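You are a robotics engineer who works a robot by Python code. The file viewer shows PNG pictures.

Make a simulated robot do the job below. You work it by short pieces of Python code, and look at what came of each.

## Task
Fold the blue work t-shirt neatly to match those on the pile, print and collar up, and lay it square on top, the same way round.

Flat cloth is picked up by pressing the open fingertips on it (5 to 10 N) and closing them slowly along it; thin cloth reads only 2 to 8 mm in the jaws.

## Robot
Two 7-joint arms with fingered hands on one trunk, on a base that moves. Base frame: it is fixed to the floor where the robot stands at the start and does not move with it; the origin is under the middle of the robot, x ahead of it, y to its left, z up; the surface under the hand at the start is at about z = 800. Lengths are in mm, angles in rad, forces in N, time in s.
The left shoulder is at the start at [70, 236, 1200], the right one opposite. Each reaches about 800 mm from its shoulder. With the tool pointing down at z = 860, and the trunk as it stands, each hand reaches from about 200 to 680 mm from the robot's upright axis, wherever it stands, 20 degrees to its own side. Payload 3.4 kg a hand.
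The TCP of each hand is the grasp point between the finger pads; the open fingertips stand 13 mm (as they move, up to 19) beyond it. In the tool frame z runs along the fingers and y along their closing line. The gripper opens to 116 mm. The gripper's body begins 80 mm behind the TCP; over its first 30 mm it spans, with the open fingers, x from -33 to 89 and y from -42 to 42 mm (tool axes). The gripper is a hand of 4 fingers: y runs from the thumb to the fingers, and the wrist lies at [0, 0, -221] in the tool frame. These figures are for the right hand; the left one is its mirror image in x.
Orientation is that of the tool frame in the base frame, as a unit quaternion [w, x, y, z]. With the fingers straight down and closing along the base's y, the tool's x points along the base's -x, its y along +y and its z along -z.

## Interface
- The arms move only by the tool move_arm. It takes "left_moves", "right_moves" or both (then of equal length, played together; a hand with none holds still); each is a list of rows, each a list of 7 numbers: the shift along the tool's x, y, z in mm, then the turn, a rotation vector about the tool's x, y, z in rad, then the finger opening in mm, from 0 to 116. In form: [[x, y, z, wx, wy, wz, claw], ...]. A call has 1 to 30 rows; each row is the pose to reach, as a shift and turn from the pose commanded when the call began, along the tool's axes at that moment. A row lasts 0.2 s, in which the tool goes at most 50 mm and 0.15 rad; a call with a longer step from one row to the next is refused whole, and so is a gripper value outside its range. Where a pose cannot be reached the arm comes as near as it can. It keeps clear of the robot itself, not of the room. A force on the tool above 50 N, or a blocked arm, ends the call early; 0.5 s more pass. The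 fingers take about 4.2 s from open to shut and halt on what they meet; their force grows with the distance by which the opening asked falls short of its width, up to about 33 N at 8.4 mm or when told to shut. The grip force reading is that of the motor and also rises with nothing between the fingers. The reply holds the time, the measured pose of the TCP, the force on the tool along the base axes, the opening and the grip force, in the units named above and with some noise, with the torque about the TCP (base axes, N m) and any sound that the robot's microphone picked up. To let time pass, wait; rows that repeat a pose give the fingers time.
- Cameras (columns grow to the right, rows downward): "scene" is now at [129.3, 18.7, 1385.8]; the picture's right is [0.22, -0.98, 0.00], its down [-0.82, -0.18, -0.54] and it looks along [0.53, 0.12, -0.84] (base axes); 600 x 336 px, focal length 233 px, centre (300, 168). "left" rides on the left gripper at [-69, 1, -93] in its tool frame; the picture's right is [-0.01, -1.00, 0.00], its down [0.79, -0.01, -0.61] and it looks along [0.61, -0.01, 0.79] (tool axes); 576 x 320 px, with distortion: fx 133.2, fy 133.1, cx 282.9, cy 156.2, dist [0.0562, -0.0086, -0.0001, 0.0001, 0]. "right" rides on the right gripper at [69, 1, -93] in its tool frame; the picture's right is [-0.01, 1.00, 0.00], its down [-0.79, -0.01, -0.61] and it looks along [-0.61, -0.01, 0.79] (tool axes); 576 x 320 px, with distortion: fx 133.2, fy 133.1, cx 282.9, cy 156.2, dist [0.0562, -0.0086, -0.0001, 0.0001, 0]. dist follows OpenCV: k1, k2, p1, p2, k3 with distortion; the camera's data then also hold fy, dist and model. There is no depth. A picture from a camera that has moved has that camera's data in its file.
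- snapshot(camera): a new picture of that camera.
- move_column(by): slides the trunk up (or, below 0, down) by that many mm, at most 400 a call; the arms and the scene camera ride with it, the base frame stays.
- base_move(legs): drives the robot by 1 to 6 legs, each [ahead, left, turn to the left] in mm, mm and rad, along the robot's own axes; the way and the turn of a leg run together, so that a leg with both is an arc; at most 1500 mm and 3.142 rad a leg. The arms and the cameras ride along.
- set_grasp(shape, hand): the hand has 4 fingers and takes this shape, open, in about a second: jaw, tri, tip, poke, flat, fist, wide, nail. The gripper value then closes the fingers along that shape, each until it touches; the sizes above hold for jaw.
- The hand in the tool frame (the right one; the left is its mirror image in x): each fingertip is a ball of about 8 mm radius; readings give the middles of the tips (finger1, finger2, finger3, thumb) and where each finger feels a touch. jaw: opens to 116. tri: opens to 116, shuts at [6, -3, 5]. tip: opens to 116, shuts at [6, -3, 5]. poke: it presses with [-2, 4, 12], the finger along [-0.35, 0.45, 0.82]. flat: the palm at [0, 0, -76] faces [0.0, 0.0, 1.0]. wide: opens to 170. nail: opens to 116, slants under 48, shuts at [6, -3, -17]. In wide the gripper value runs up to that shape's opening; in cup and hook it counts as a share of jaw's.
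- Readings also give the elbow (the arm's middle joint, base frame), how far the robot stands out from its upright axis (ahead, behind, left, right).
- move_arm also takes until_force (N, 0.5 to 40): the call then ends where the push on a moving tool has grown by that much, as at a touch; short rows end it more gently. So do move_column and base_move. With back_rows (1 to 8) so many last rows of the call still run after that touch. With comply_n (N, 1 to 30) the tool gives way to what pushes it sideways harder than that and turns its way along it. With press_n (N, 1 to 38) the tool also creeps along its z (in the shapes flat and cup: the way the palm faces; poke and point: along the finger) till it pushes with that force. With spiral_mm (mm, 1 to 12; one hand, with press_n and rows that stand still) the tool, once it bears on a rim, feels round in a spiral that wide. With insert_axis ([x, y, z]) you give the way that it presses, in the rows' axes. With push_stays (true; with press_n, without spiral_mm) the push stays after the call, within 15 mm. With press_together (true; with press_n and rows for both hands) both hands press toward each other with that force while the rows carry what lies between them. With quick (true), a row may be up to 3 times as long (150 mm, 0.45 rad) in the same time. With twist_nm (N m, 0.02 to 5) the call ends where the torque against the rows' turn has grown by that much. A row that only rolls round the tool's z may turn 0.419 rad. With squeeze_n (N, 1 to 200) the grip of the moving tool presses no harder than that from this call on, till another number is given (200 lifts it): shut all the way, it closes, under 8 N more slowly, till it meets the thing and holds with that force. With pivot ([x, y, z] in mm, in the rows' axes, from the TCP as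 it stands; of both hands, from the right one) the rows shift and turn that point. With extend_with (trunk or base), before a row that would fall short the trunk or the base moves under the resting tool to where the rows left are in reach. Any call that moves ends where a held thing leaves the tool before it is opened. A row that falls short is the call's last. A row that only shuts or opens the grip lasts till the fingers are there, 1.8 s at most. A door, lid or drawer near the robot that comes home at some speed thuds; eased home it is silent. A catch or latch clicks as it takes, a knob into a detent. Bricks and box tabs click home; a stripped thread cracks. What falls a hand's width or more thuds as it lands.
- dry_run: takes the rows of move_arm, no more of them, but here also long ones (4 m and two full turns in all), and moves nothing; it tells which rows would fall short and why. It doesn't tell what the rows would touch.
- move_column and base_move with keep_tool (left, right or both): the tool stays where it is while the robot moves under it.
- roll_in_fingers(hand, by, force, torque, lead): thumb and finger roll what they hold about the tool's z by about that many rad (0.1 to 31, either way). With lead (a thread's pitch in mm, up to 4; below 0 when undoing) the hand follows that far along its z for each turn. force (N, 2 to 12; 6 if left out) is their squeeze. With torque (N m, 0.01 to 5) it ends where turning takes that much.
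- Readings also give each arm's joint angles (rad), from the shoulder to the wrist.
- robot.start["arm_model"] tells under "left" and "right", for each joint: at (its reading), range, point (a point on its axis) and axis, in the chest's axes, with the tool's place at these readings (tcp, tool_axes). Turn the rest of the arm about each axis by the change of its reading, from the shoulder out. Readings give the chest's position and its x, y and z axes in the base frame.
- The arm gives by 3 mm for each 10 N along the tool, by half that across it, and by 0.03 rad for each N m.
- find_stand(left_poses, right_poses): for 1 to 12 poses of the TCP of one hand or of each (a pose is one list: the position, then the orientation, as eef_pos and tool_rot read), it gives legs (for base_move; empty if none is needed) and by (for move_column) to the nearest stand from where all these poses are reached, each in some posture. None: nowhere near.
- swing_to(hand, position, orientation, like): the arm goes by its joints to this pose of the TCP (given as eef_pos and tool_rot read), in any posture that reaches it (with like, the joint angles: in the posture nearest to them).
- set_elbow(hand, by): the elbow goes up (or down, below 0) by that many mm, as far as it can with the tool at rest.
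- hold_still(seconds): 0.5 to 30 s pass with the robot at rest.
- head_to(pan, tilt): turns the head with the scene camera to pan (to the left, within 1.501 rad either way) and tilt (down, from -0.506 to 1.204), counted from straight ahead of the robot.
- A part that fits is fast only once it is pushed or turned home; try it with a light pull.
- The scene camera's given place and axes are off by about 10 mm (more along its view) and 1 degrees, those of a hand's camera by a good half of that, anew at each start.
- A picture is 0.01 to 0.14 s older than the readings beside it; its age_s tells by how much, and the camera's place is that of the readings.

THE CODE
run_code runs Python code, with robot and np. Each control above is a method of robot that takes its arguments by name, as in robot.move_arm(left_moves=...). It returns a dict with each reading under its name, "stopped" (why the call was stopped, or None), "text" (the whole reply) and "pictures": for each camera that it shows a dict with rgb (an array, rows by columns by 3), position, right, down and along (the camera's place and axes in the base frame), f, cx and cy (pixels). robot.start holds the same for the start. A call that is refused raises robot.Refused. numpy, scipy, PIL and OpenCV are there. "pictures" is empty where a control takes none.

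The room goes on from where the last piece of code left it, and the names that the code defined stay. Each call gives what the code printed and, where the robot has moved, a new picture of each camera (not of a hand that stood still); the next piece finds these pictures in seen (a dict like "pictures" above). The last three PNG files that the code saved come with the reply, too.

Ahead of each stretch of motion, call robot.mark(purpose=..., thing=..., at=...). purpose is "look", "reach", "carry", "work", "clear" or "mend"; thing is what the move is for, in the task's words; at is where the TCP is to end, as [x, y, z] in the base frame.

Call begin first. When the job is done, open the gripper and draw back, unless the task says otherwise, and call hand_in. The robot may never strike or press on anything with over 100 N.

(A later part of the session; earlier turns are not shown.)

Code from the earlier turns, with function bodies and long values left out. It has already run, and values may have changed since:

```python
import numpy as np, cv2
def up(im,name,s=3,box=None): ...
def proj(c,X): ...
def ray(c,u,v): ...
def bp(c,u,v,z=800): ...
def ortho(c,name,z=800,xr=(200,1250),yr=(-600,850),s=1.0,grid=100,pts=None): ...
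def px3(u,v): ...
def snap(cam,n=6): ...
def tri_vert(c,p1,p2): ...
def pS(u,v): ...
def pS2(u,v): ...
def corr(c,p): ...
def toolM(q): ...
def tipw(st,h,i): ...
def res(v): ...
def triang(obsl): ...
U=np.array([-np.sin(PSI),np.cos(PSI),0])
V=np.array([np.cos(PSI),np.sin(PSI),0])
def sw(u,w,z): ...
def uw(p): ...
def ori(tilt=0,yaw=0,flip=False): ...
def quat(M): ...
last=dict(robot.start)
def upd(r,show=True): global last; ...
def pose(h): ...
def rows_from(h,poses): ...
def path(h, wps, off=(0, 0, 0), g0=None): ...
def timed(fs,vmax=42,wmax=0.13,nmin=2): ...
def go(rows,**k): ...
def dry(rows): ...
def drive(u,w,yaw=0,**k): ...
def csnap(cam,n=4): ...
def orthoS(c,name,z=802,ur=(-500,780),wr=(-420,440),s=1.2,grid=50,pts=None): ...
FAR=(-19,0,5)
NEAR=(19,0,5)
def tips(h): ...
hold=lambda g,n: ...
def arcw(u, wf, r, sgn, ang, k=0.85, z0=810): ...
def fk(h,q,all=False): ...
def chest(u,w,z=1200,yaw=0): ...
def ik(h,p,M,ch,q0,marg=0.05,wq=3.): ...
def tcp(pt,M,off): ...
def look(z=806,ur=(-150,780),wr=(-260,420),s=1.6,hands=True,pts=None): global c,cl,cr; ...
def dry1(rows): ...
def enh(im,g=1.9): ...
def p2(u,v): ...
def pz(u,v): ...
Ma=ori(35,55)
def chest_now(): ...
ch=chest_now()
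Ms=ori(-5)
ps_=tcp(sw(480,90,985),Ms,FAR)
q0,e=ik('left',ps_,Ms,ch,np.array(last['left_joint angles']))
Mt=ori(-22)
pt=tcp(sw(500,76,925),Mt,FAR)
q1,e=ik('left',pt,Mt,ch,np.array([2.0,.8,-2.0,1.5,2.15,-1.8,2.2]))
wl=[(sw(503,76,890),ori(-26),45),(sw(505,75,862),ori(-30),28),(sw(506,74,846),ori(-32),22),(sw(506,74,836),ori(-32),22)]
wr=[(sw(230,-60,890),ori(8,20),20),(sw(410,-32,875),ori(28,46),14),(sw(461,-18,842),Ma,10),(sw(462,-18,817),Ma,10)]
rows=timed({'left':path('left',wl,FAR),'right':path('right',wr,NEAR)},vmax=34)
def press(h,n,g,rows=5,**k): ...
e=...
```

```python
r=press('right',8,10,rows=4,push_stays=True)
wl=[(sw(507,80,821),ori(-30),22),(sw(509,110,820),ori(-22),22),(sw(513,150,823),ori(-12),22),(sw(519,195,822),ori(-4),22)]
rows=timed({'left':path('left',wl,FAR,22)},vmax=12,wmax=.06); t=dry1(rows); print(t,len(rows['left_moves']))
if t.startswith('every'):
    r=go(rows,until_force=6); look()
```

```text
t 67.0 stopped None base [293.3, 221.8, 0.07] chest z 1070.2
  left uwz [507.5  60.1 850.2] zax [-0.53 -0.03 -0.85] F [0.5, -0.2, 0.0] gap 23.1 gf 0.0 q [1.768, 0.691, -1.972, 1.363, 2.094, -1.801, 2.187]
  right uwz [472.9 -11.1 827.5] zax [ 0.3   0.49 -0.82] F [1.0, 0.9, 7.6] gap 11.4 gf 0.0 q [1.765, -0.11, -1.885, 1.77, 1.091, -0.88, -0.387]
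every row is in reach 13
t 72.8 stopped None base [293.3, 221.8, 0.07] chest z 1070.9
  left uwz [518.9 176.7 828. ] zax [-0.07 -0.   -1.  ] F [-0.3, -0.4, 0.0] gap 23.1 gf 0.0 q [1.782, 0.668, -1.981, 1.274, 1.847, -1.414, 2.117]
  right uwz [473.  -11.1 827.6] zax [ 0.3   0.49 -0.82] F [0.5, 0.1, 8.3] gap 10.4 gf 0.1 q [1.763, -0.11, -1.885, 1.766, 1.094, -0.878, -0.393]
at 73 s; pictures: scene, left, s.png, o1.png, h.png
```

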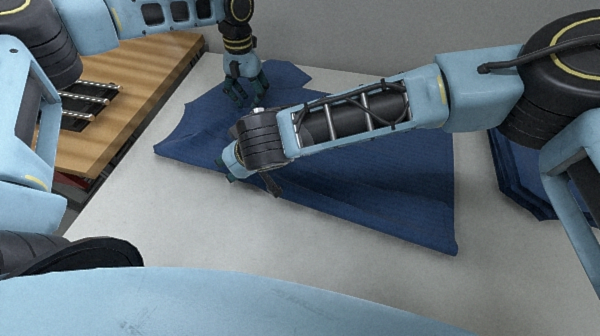

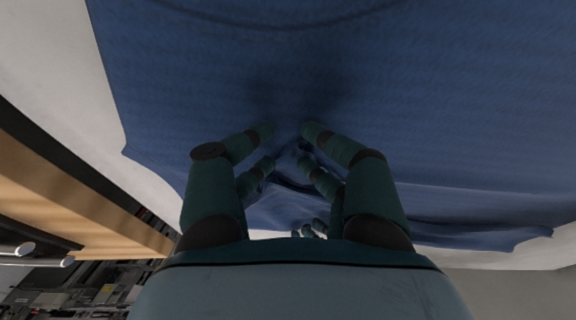

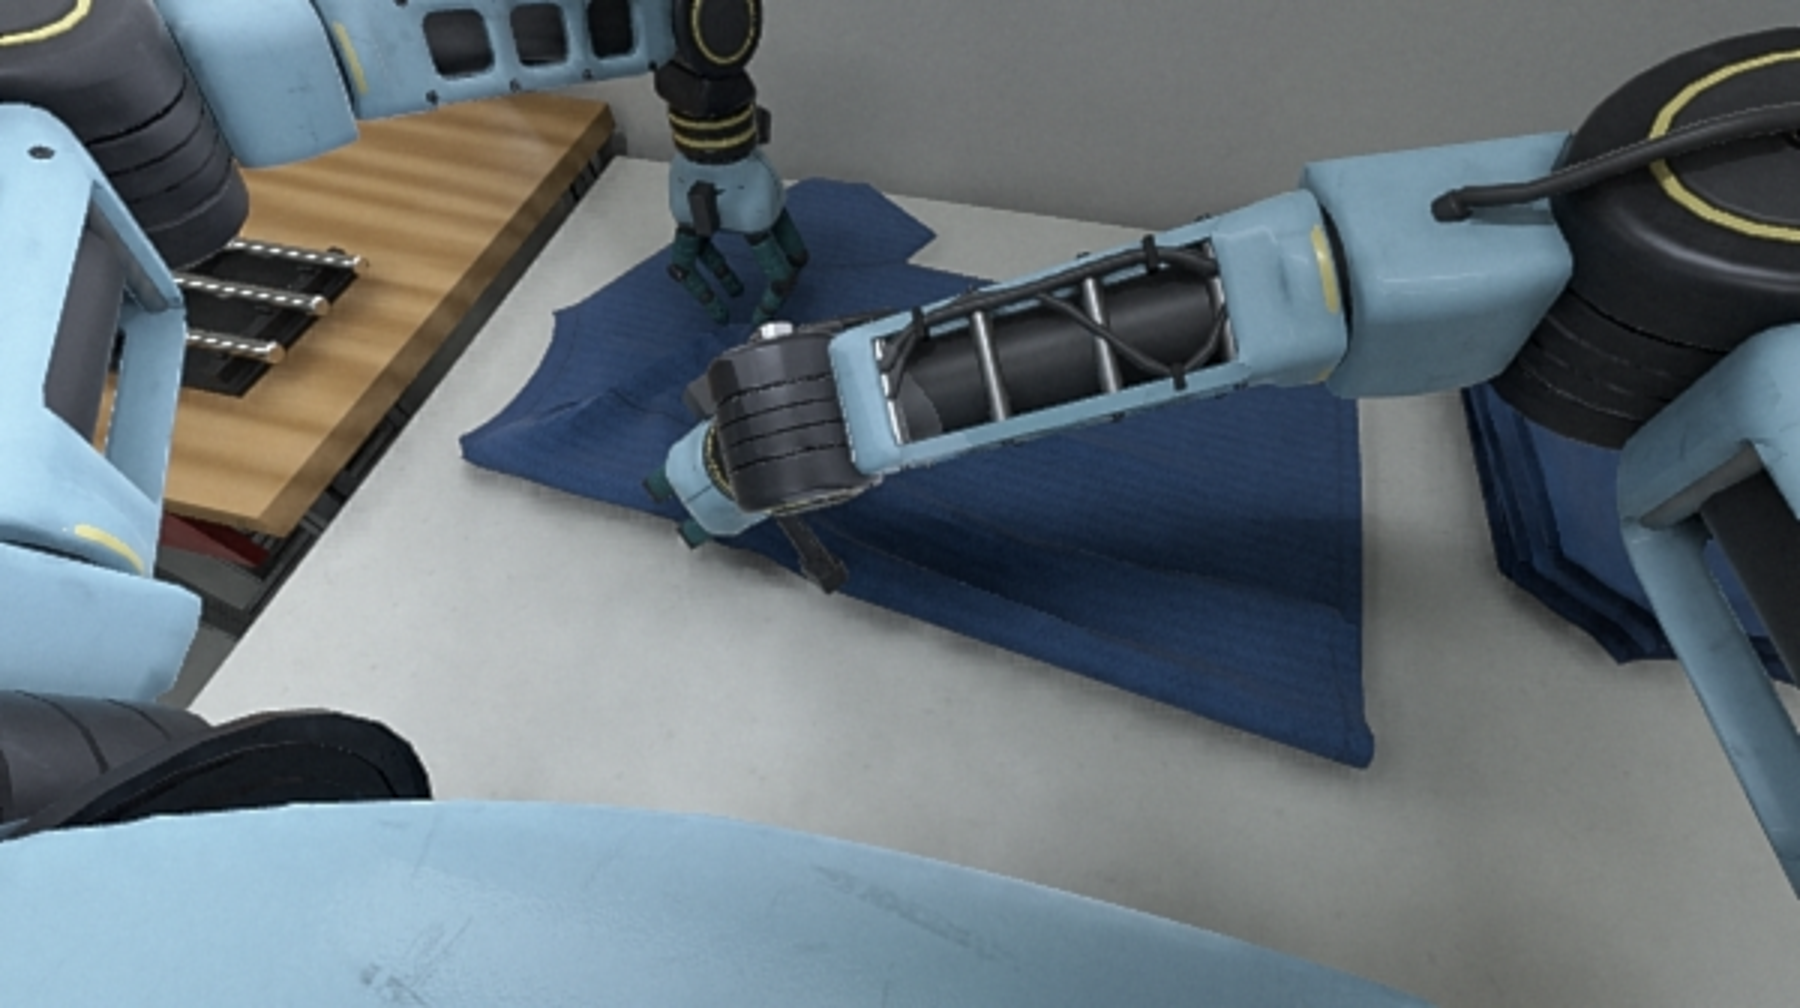

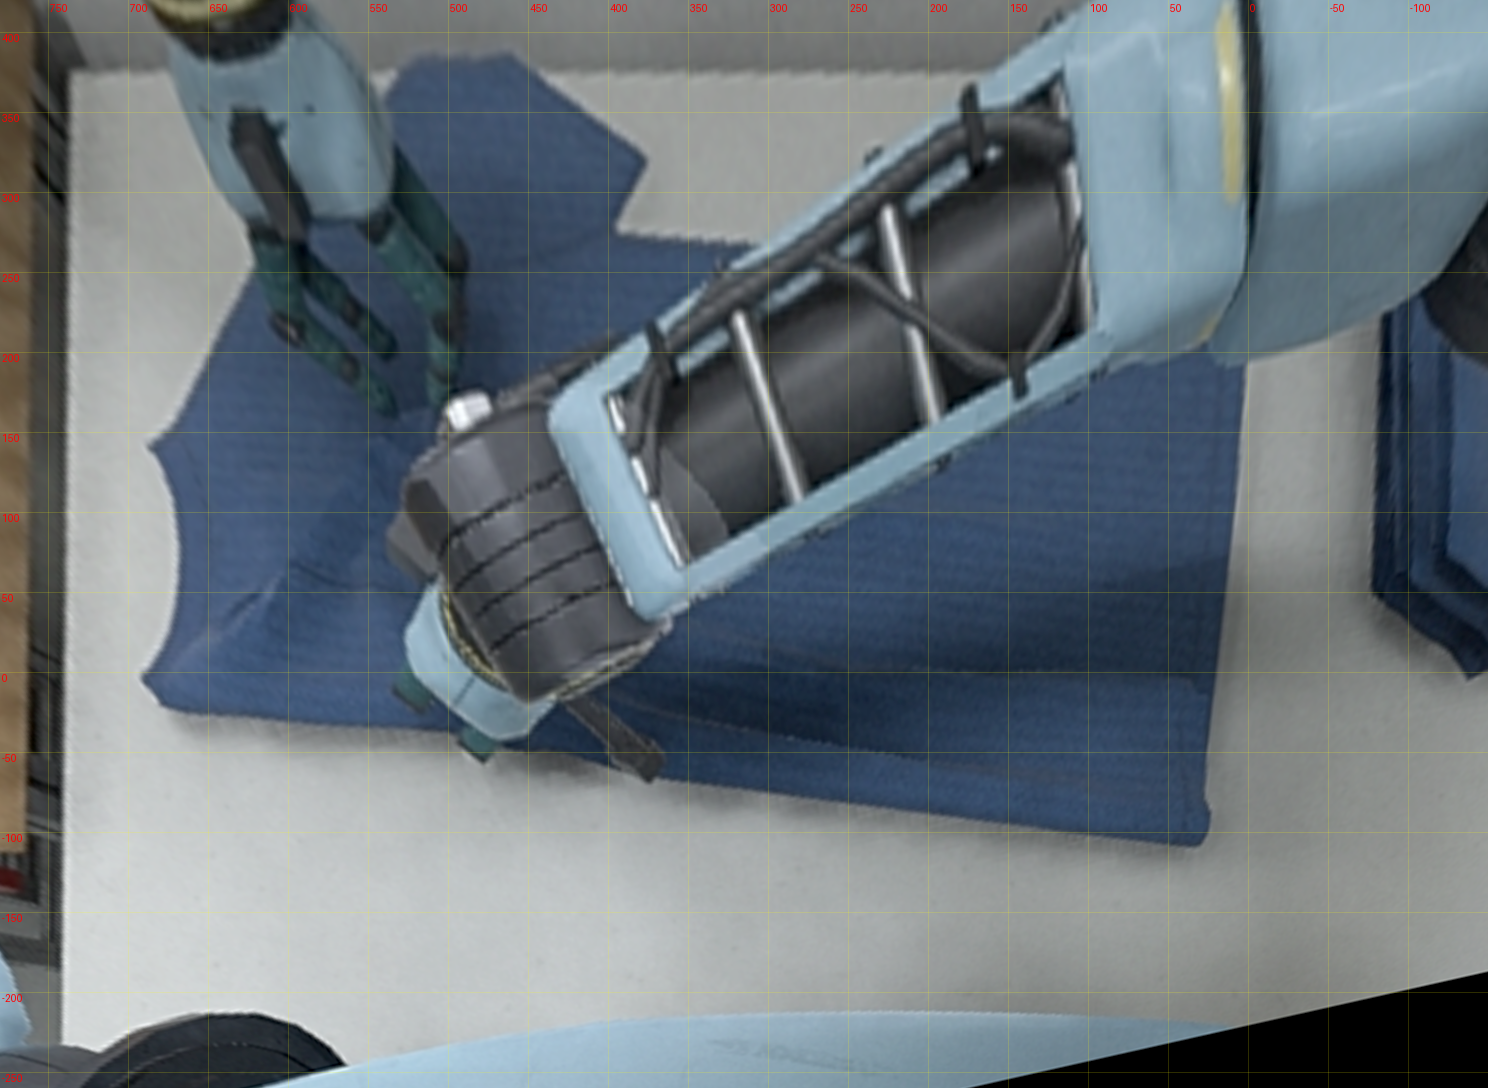

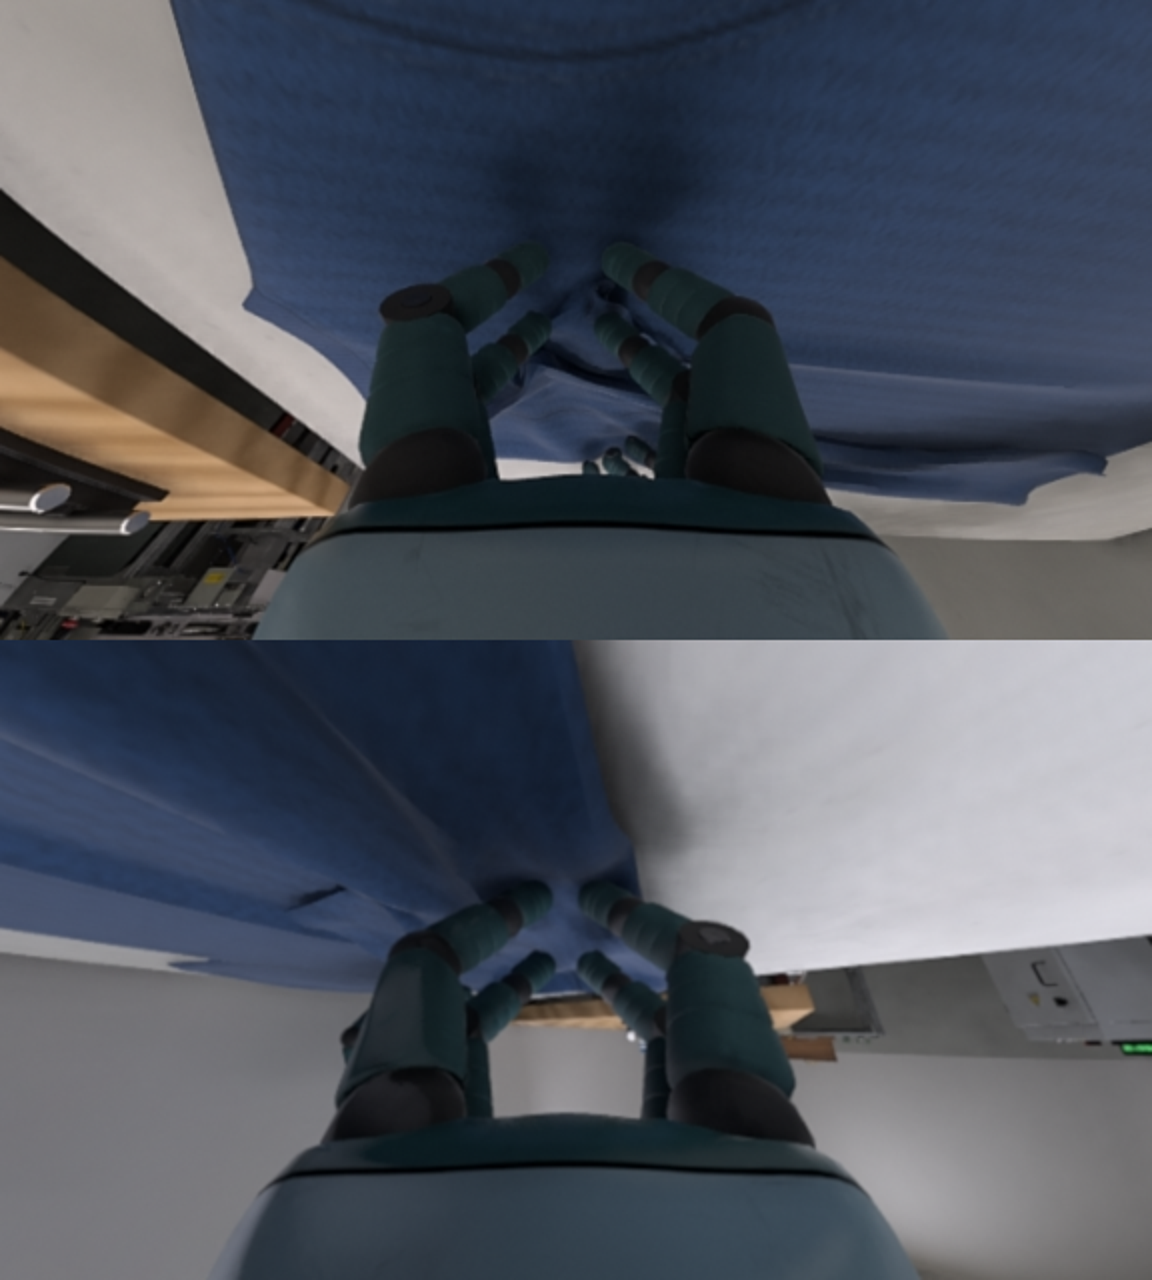

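```python
cl=csnap('left',12); up(enh(cl['rgb'],2.6),'l.png',9,(200,110,390,245))
cr=csnap('right',8); up(enh(cr['rgb'],1.8),'r.png',6,(60,60,360,200))
```

```text
at 73 s; pictures: l.png, r.png
```

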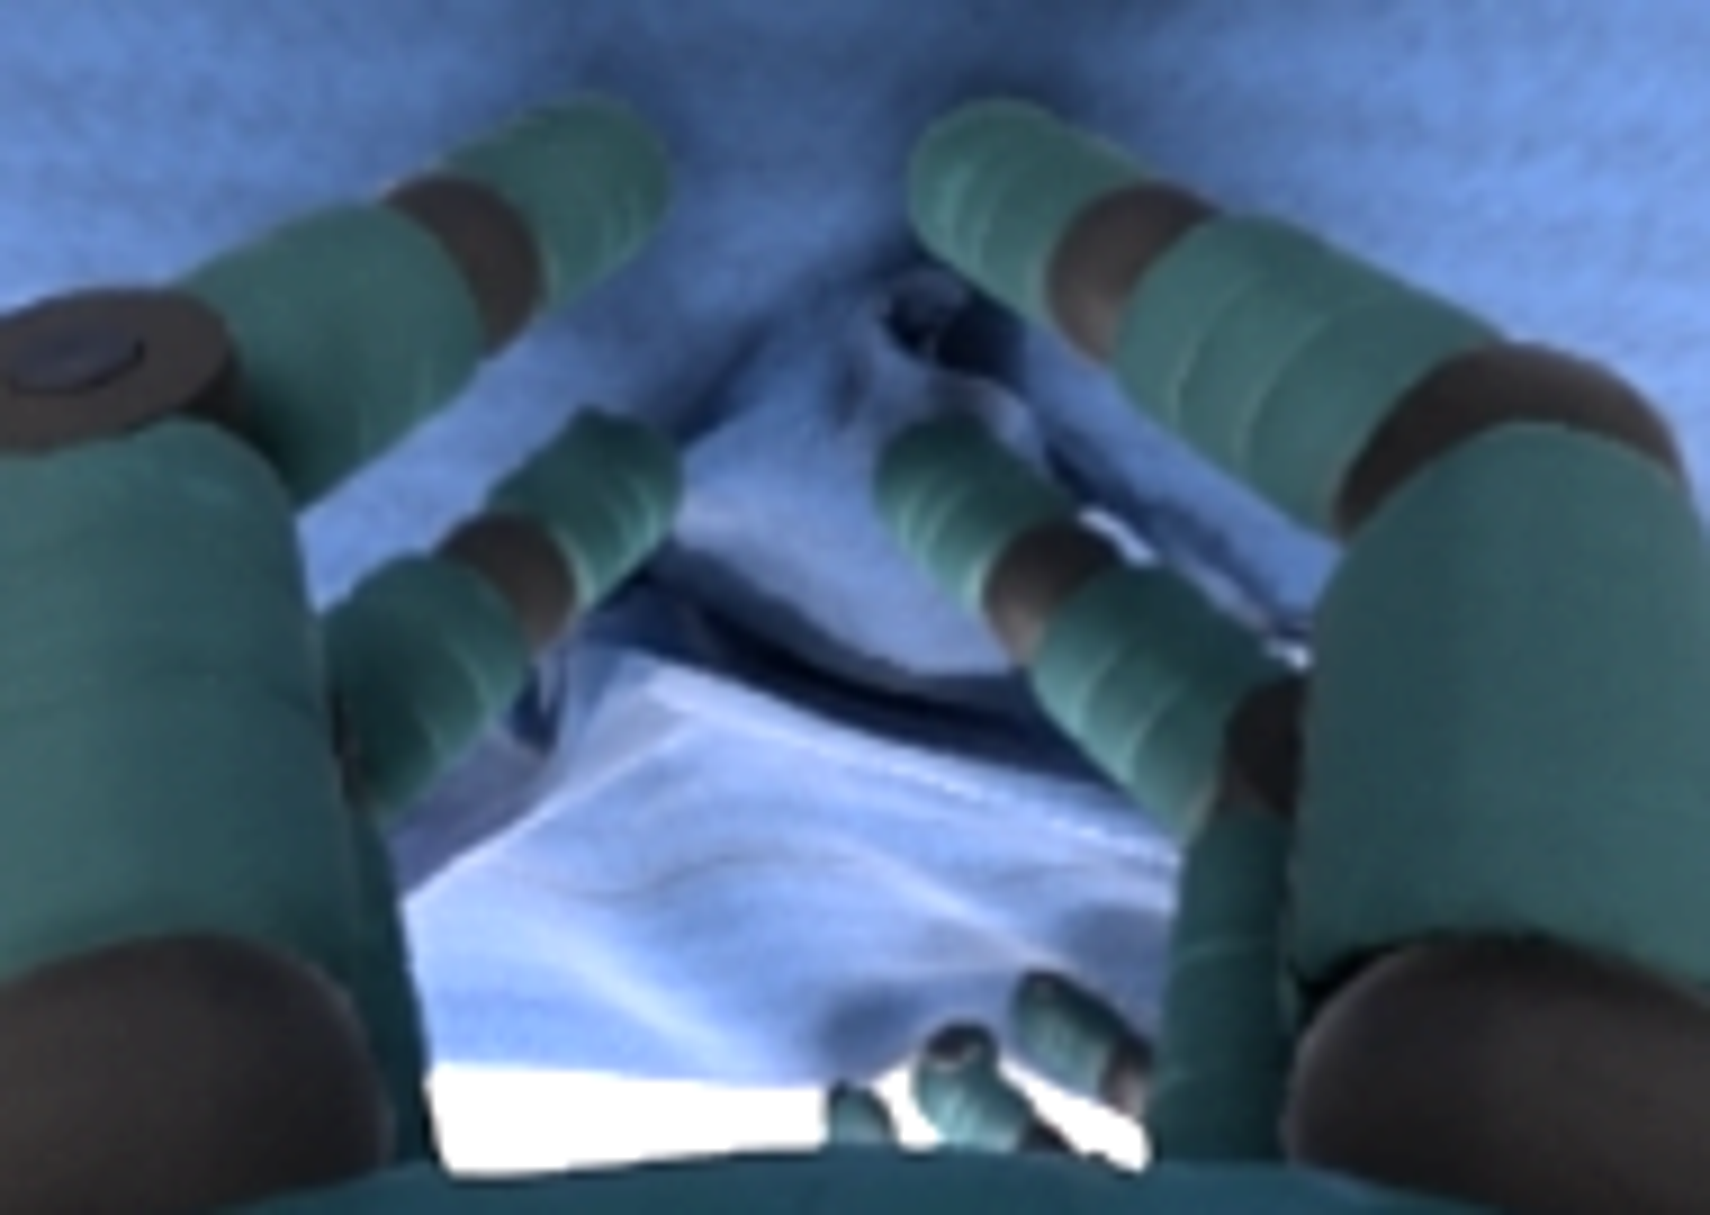

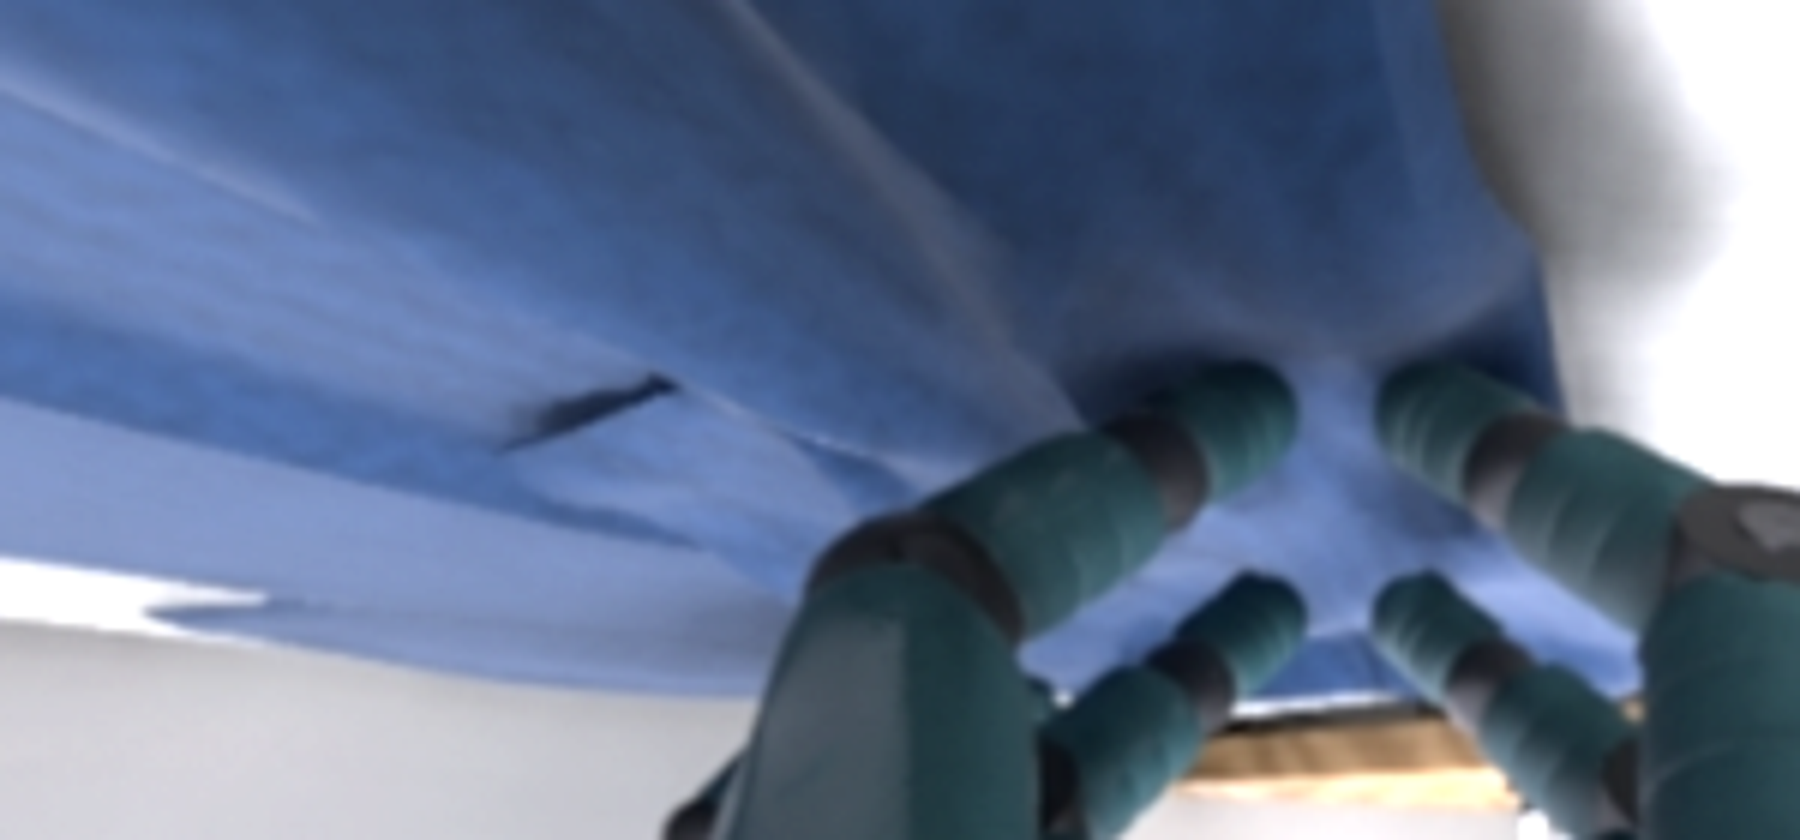

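```python
robot.mark(purpose='mend',thing='blue work t-shirt (set near fold to pile width)',at=sw(525,45,826).round().tolist())
TIP=(0,0,5)
wl=[(sw(517,195,838),ori(-2),45),(sw(513,215,836),ori(0),70),(sw(510,220,822),ori(0),80),(sw(510,220,813),ori(0),80)]
wr=[(sw(470,-12,846),ori(35,45),30),(sw(505,18,852),ori(33,15),70),(sw(524,32,836),ori(30,4),96),(sw(525,32,819),ori(30,4),96)]
fl=path('left',wl,TIP); fr=path('right',wr,NEAR)
N=17; ss=np.interp(np.arange(1,N+1),[0,4,11,15,17],[0,1,2,3,4])
rows={'left_moves':rows_from('left',[fl(s) for s in ss]),'right_moves':rows_from('right',[fr(s) for s in ss])}
t=dry1(rows); print(t)
if t.startswith('every'):
    r=go(rows); r=press('left',10,80,rows=6,push_stays=True); look()
```

```text
right hand would fall short: row 11, 12, 13, 14, 15, 16, 17 (row 11: joint 2 at its end (1 is at the shoulder); short by 4.0 mm and 0.052 rad; no clear posture reaches th
at 73 s; pictures: scene
```

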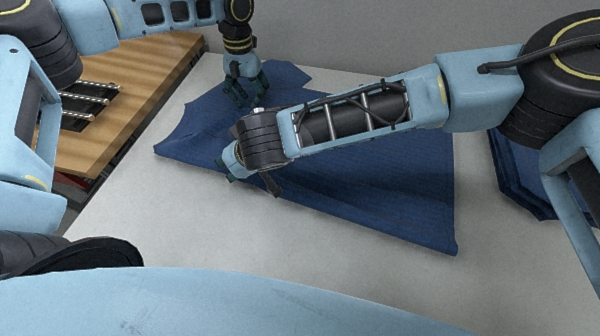

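```python
ch=chest_now(); qr=np.array(last['right_joint angles'])
for yaw,tl,u in [(30,35,510),(45,35,515),(55,35,520),(55,30,520),(70,35,530)]:
    M=ori(tl,yaw); o=[]
    for w in (35,-45):
        q,e=ik('right',tcp(sw(u,w,814),M,NEAR),M,ch,qr); o.append((round(e,1),q[1].round(2)))
    print(yaw,tl,u,o)
```

```text
30 35 510 [(np.float64(0.8), np.float64(-0.35)), (np.float64(5.9), np.float64(-0.35))]
45 35 515 [(np.float64(0.1), np.float64(-0.33)), (np.float64(0.1), np.float64(-0.35))]
55 35 520 [(np.float64(0.1), np.float64(-0.29)), (np.float64(0.0), np.float64(-0.33))]
55 30 520 [(np.float64(0.1), np.float64(-0.34)), (np.float64(0.1), np.float64(-0.35))]
70 35 530 [(np.float64(0.2), np.float64(-0.27)), (np.float64(0.1), np.float64(-0.29))]
at 73 s; pictures: none, as the robot has not moved
```

```python
wl=[(sw(517,197,836),ori(-2),36),(sw(513,215,834),ori(0),52),(sw(510,220,822),ori(0),64),(sw(510,220,813),ori(0),64)]
wr=[(sw(468,-13,842),Ma,18),(sw(502,18,848),Ma,28),(sw(519,32,835),Ma,28),(sw(520,33,819),Ma,28)]
fl=path('left',wl,TIP); fr=path('right',wr,NEAR)
N=10; ss=np.interp(np.arange(1,N+1),[0,2.5,6,8,10],[0,1,2,3,4])
rows={'left_moves':rows_from('left',[fl(s) for s in ss]),'right_moves':rows_from('right',[fr(s) for s in ss])}
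t=dry1(rows); print(t)
if t.startswith('every'):
    r=go(rows); r=press('left',10,64,rows=6,push_stays=True); look()
```

```text
every row is in reach
t 75.8 stopped None base [293.3, 221.8, 0.07] chest z 1070.9
  left uwz [509.8 220.5 817.9] zax [-0. -0. -1.] F [-0.1, -0.2, -0.1] gap 63.2 gf 0.1 q [1.707, 0.546, -1.939, 1.058, 1.824, -1.372, 2.033]
  right uwz [530.7  40.2 831.6] zax [ 0.3   0.49 -0.82] F [1.3, -0.3, 1.0] gap 27.6 gf 0.0 q [1.682, -0.286, -1.845, 1.358, 1.258, -0.845, -0.686]
t 77.2 stopped None base [293.3, 221.8, 0.07] chest z 1071.0
  left uwz [509.5 220.  814.1] zax [ 0. -0. -1.] F [-0.5, -0.9, 12.1] gap 64.5 gf 0.1 q [1.695, 0.543, -1.937, 1.051, 1.819, -1.363, 2.03]
  right uwz [530.   39.4 831.6] zax [ 0.3   0.49 -0.82] F [1.4, 0.1, 1.0] gap 27.6 gf 0.1 q [1.679, -0.286, -1.847, 1.354, 1.258, -0.843, -0.688]
at 77 s; pictures: scene, right, left, s.png, o1.png, h.png
```

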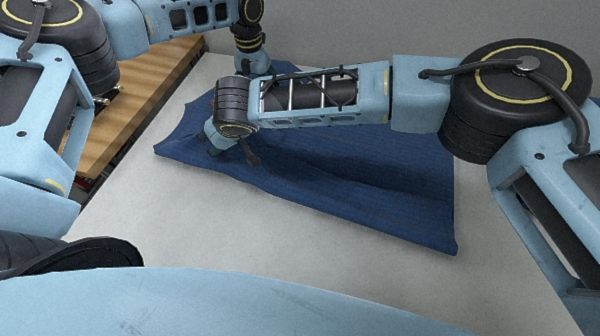

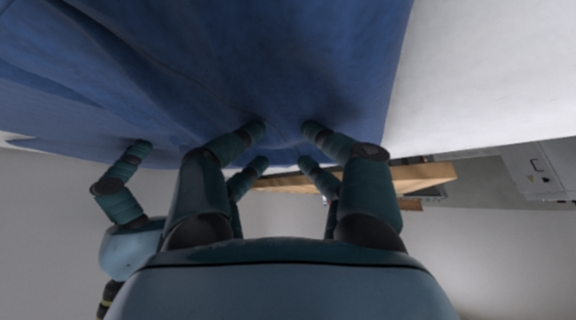

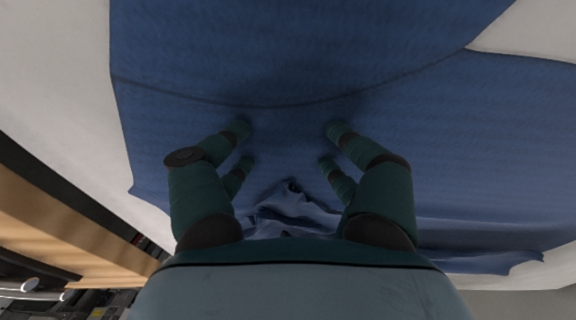

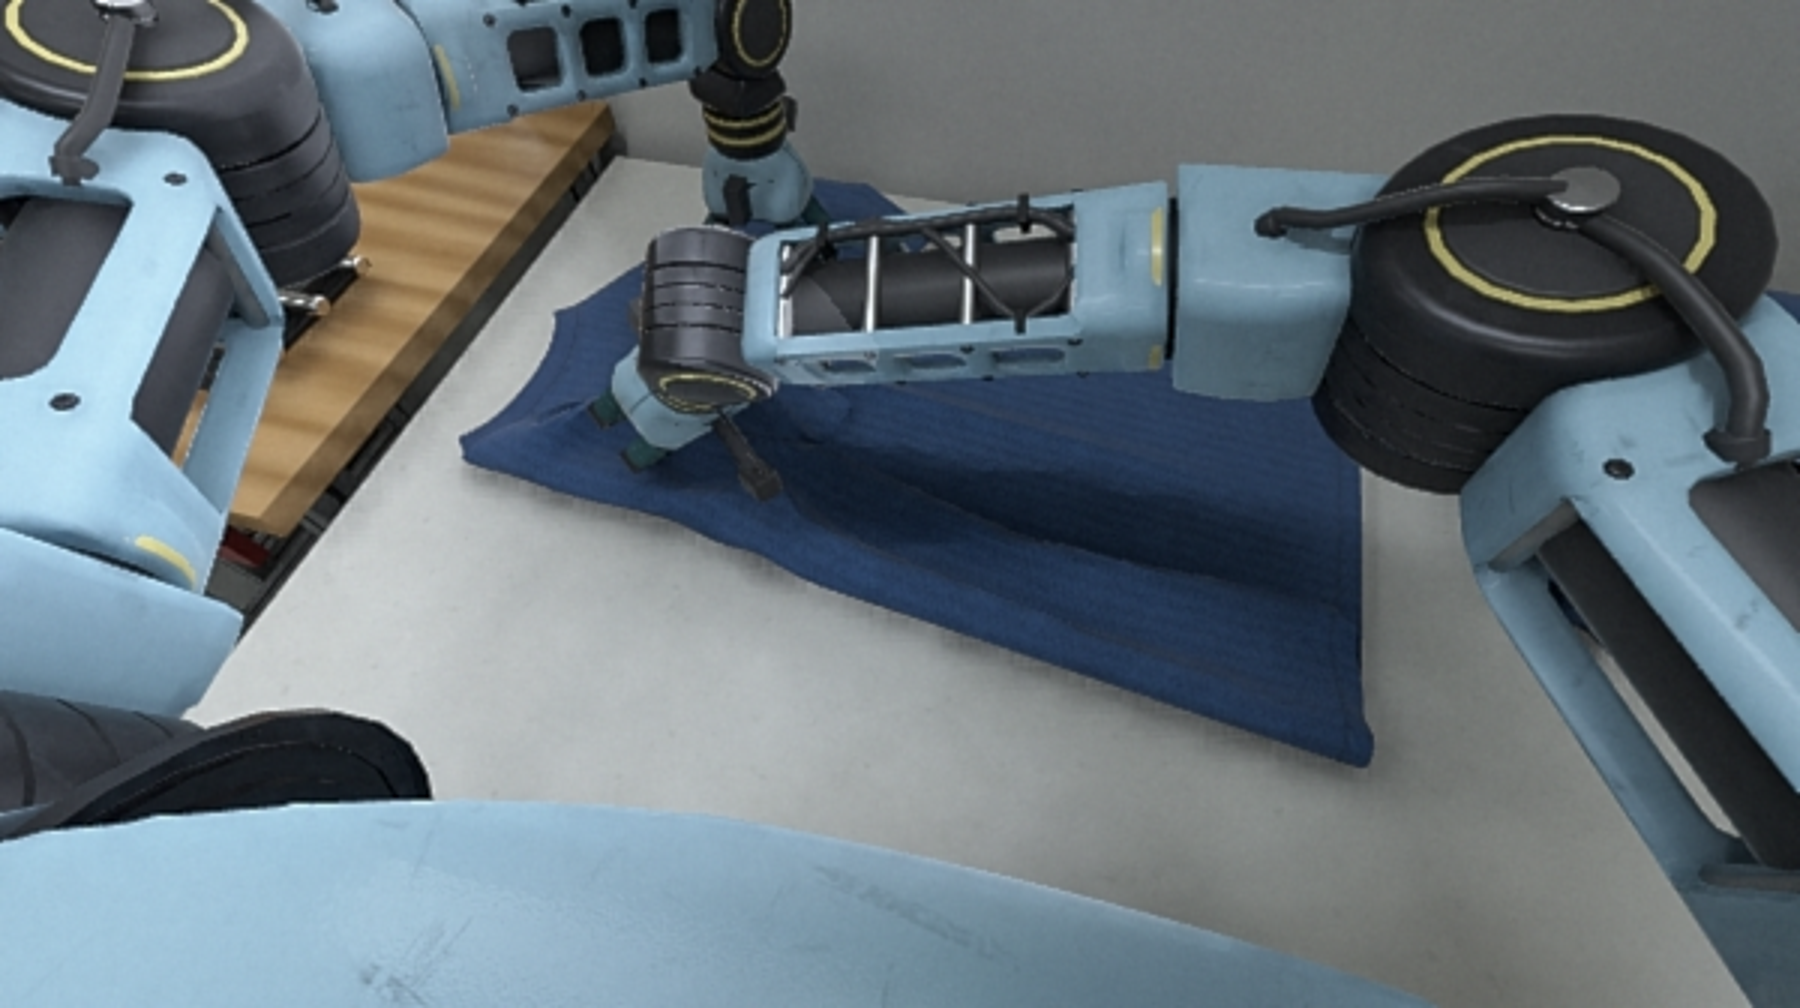

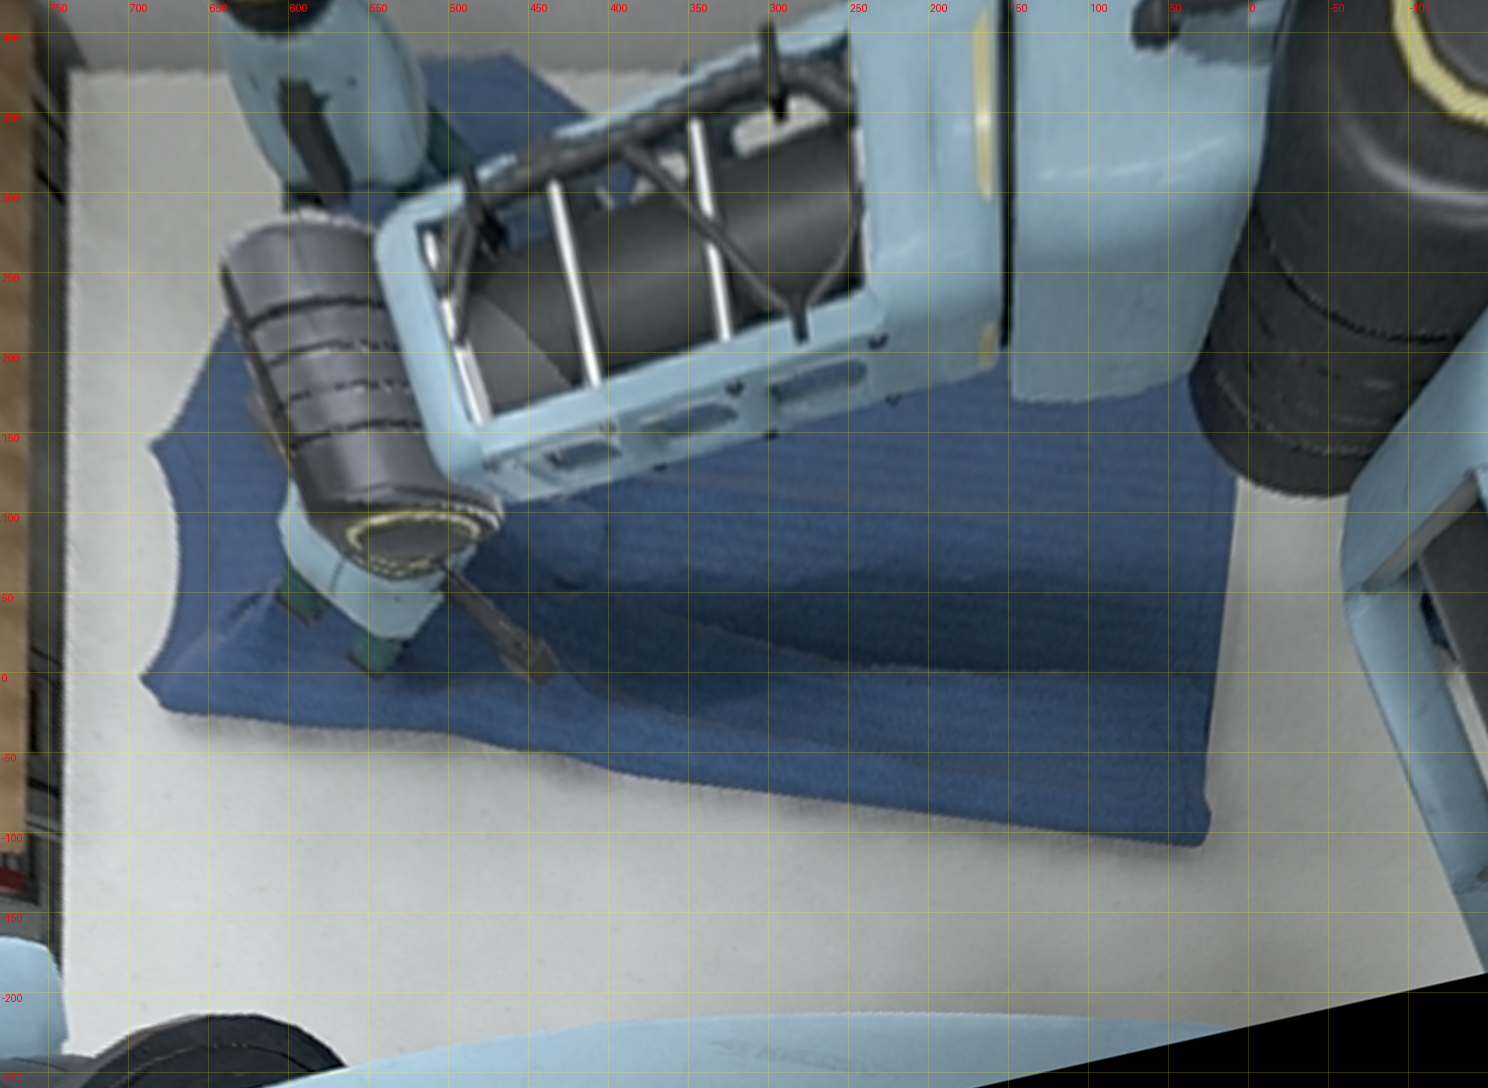

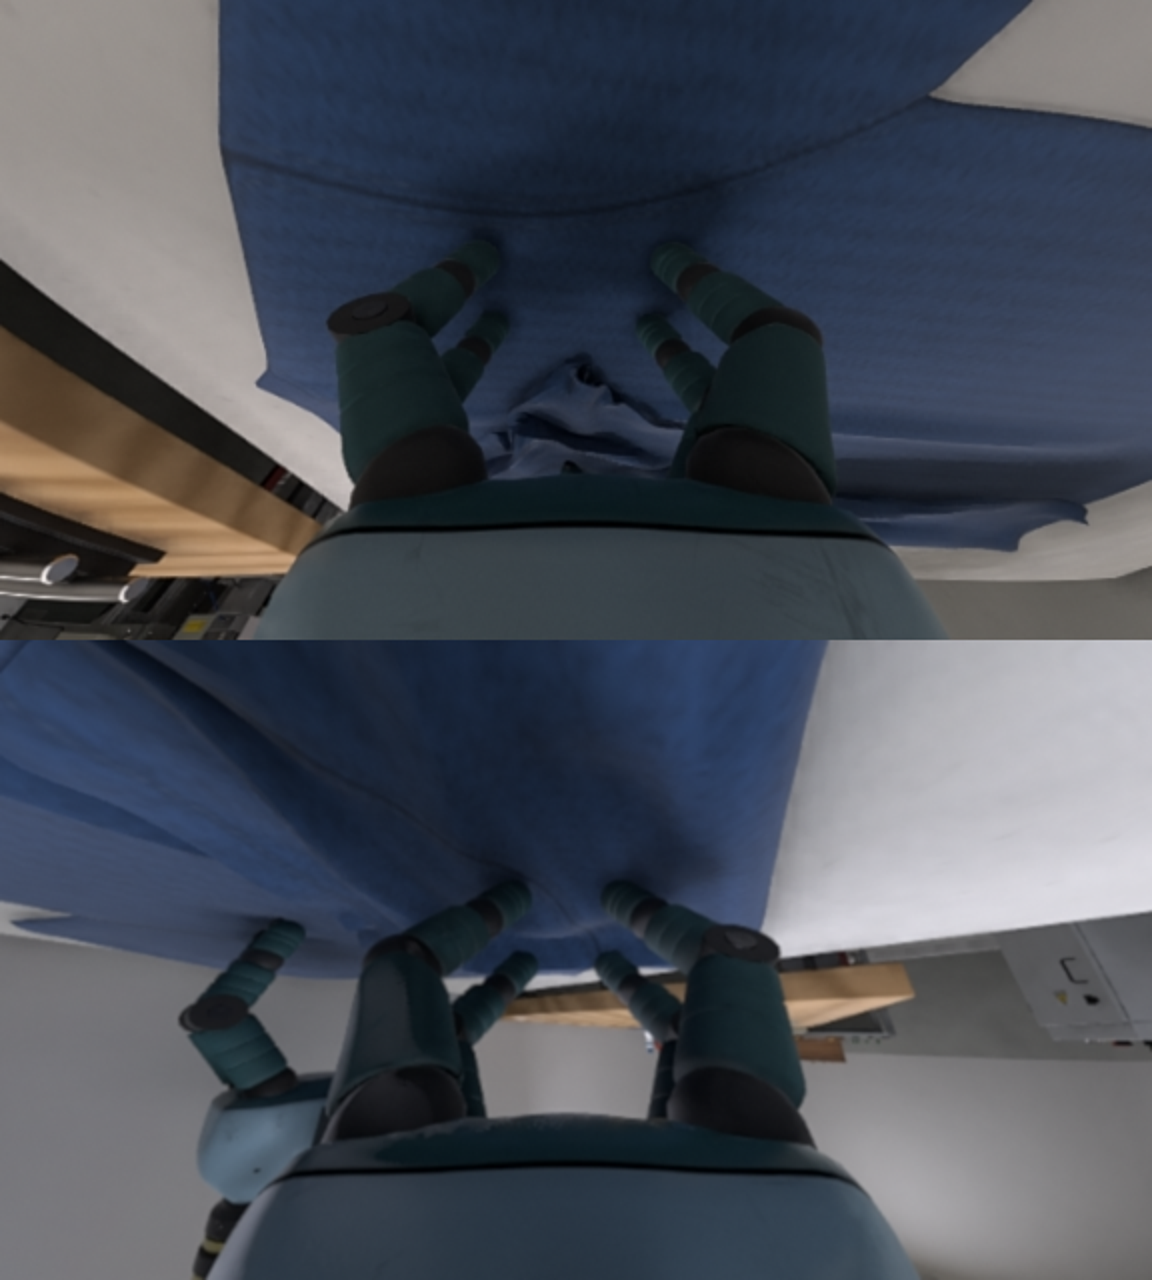

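```python
def drag(hs,n,steps=10,pre=2,g=None,**k):
    rows={}
    for h,d in hs.items():
        p,M=pose(h); D=d[0]*U+d[1]*V; gg=g[h]
        w=np.ones(steps); w[0]=w[-1]=.5; s=np.r_[np.zeros(pre),np.cumsum(w)/w.sum()]
        rows[h+'_moves']=rows_from(h,[(p+D*x,M,gg) for x in s])
    if len(hs)==1: k['insert_axis']=(M.T@[0,0,-1.]).tolist()
    return go(rows,press_n=n,**k)
r=drag({'right':(8,-75)},3.5,steps=10,pre=3,g={'right':28}); look()
```

```text
t 80.5 stopped None base [293.4, 221.8, 0.07] chest z 1070.9
  left uwz [509.5 220.1 814.1] zax [ 0. -0. -1.] F [-1.0, -1.1, 9.3] gap 64.2 gf 0.0 q [1.695, 0.545, -1.936, 1.052, 1.817, -1.365, 2.033]
  right uwz [537.6 -35.1 827.4] zax [ 0.3   0.49 -0.82] F [2.1, 0.5, 2.4] gap 26.8 gf 0.1 q [1.7, -0.34, -1.838, 1.536, 1.122, -0.935, -0.421]
at 80 s; pictures: scene, right, s.png, o1.png, h.png
```

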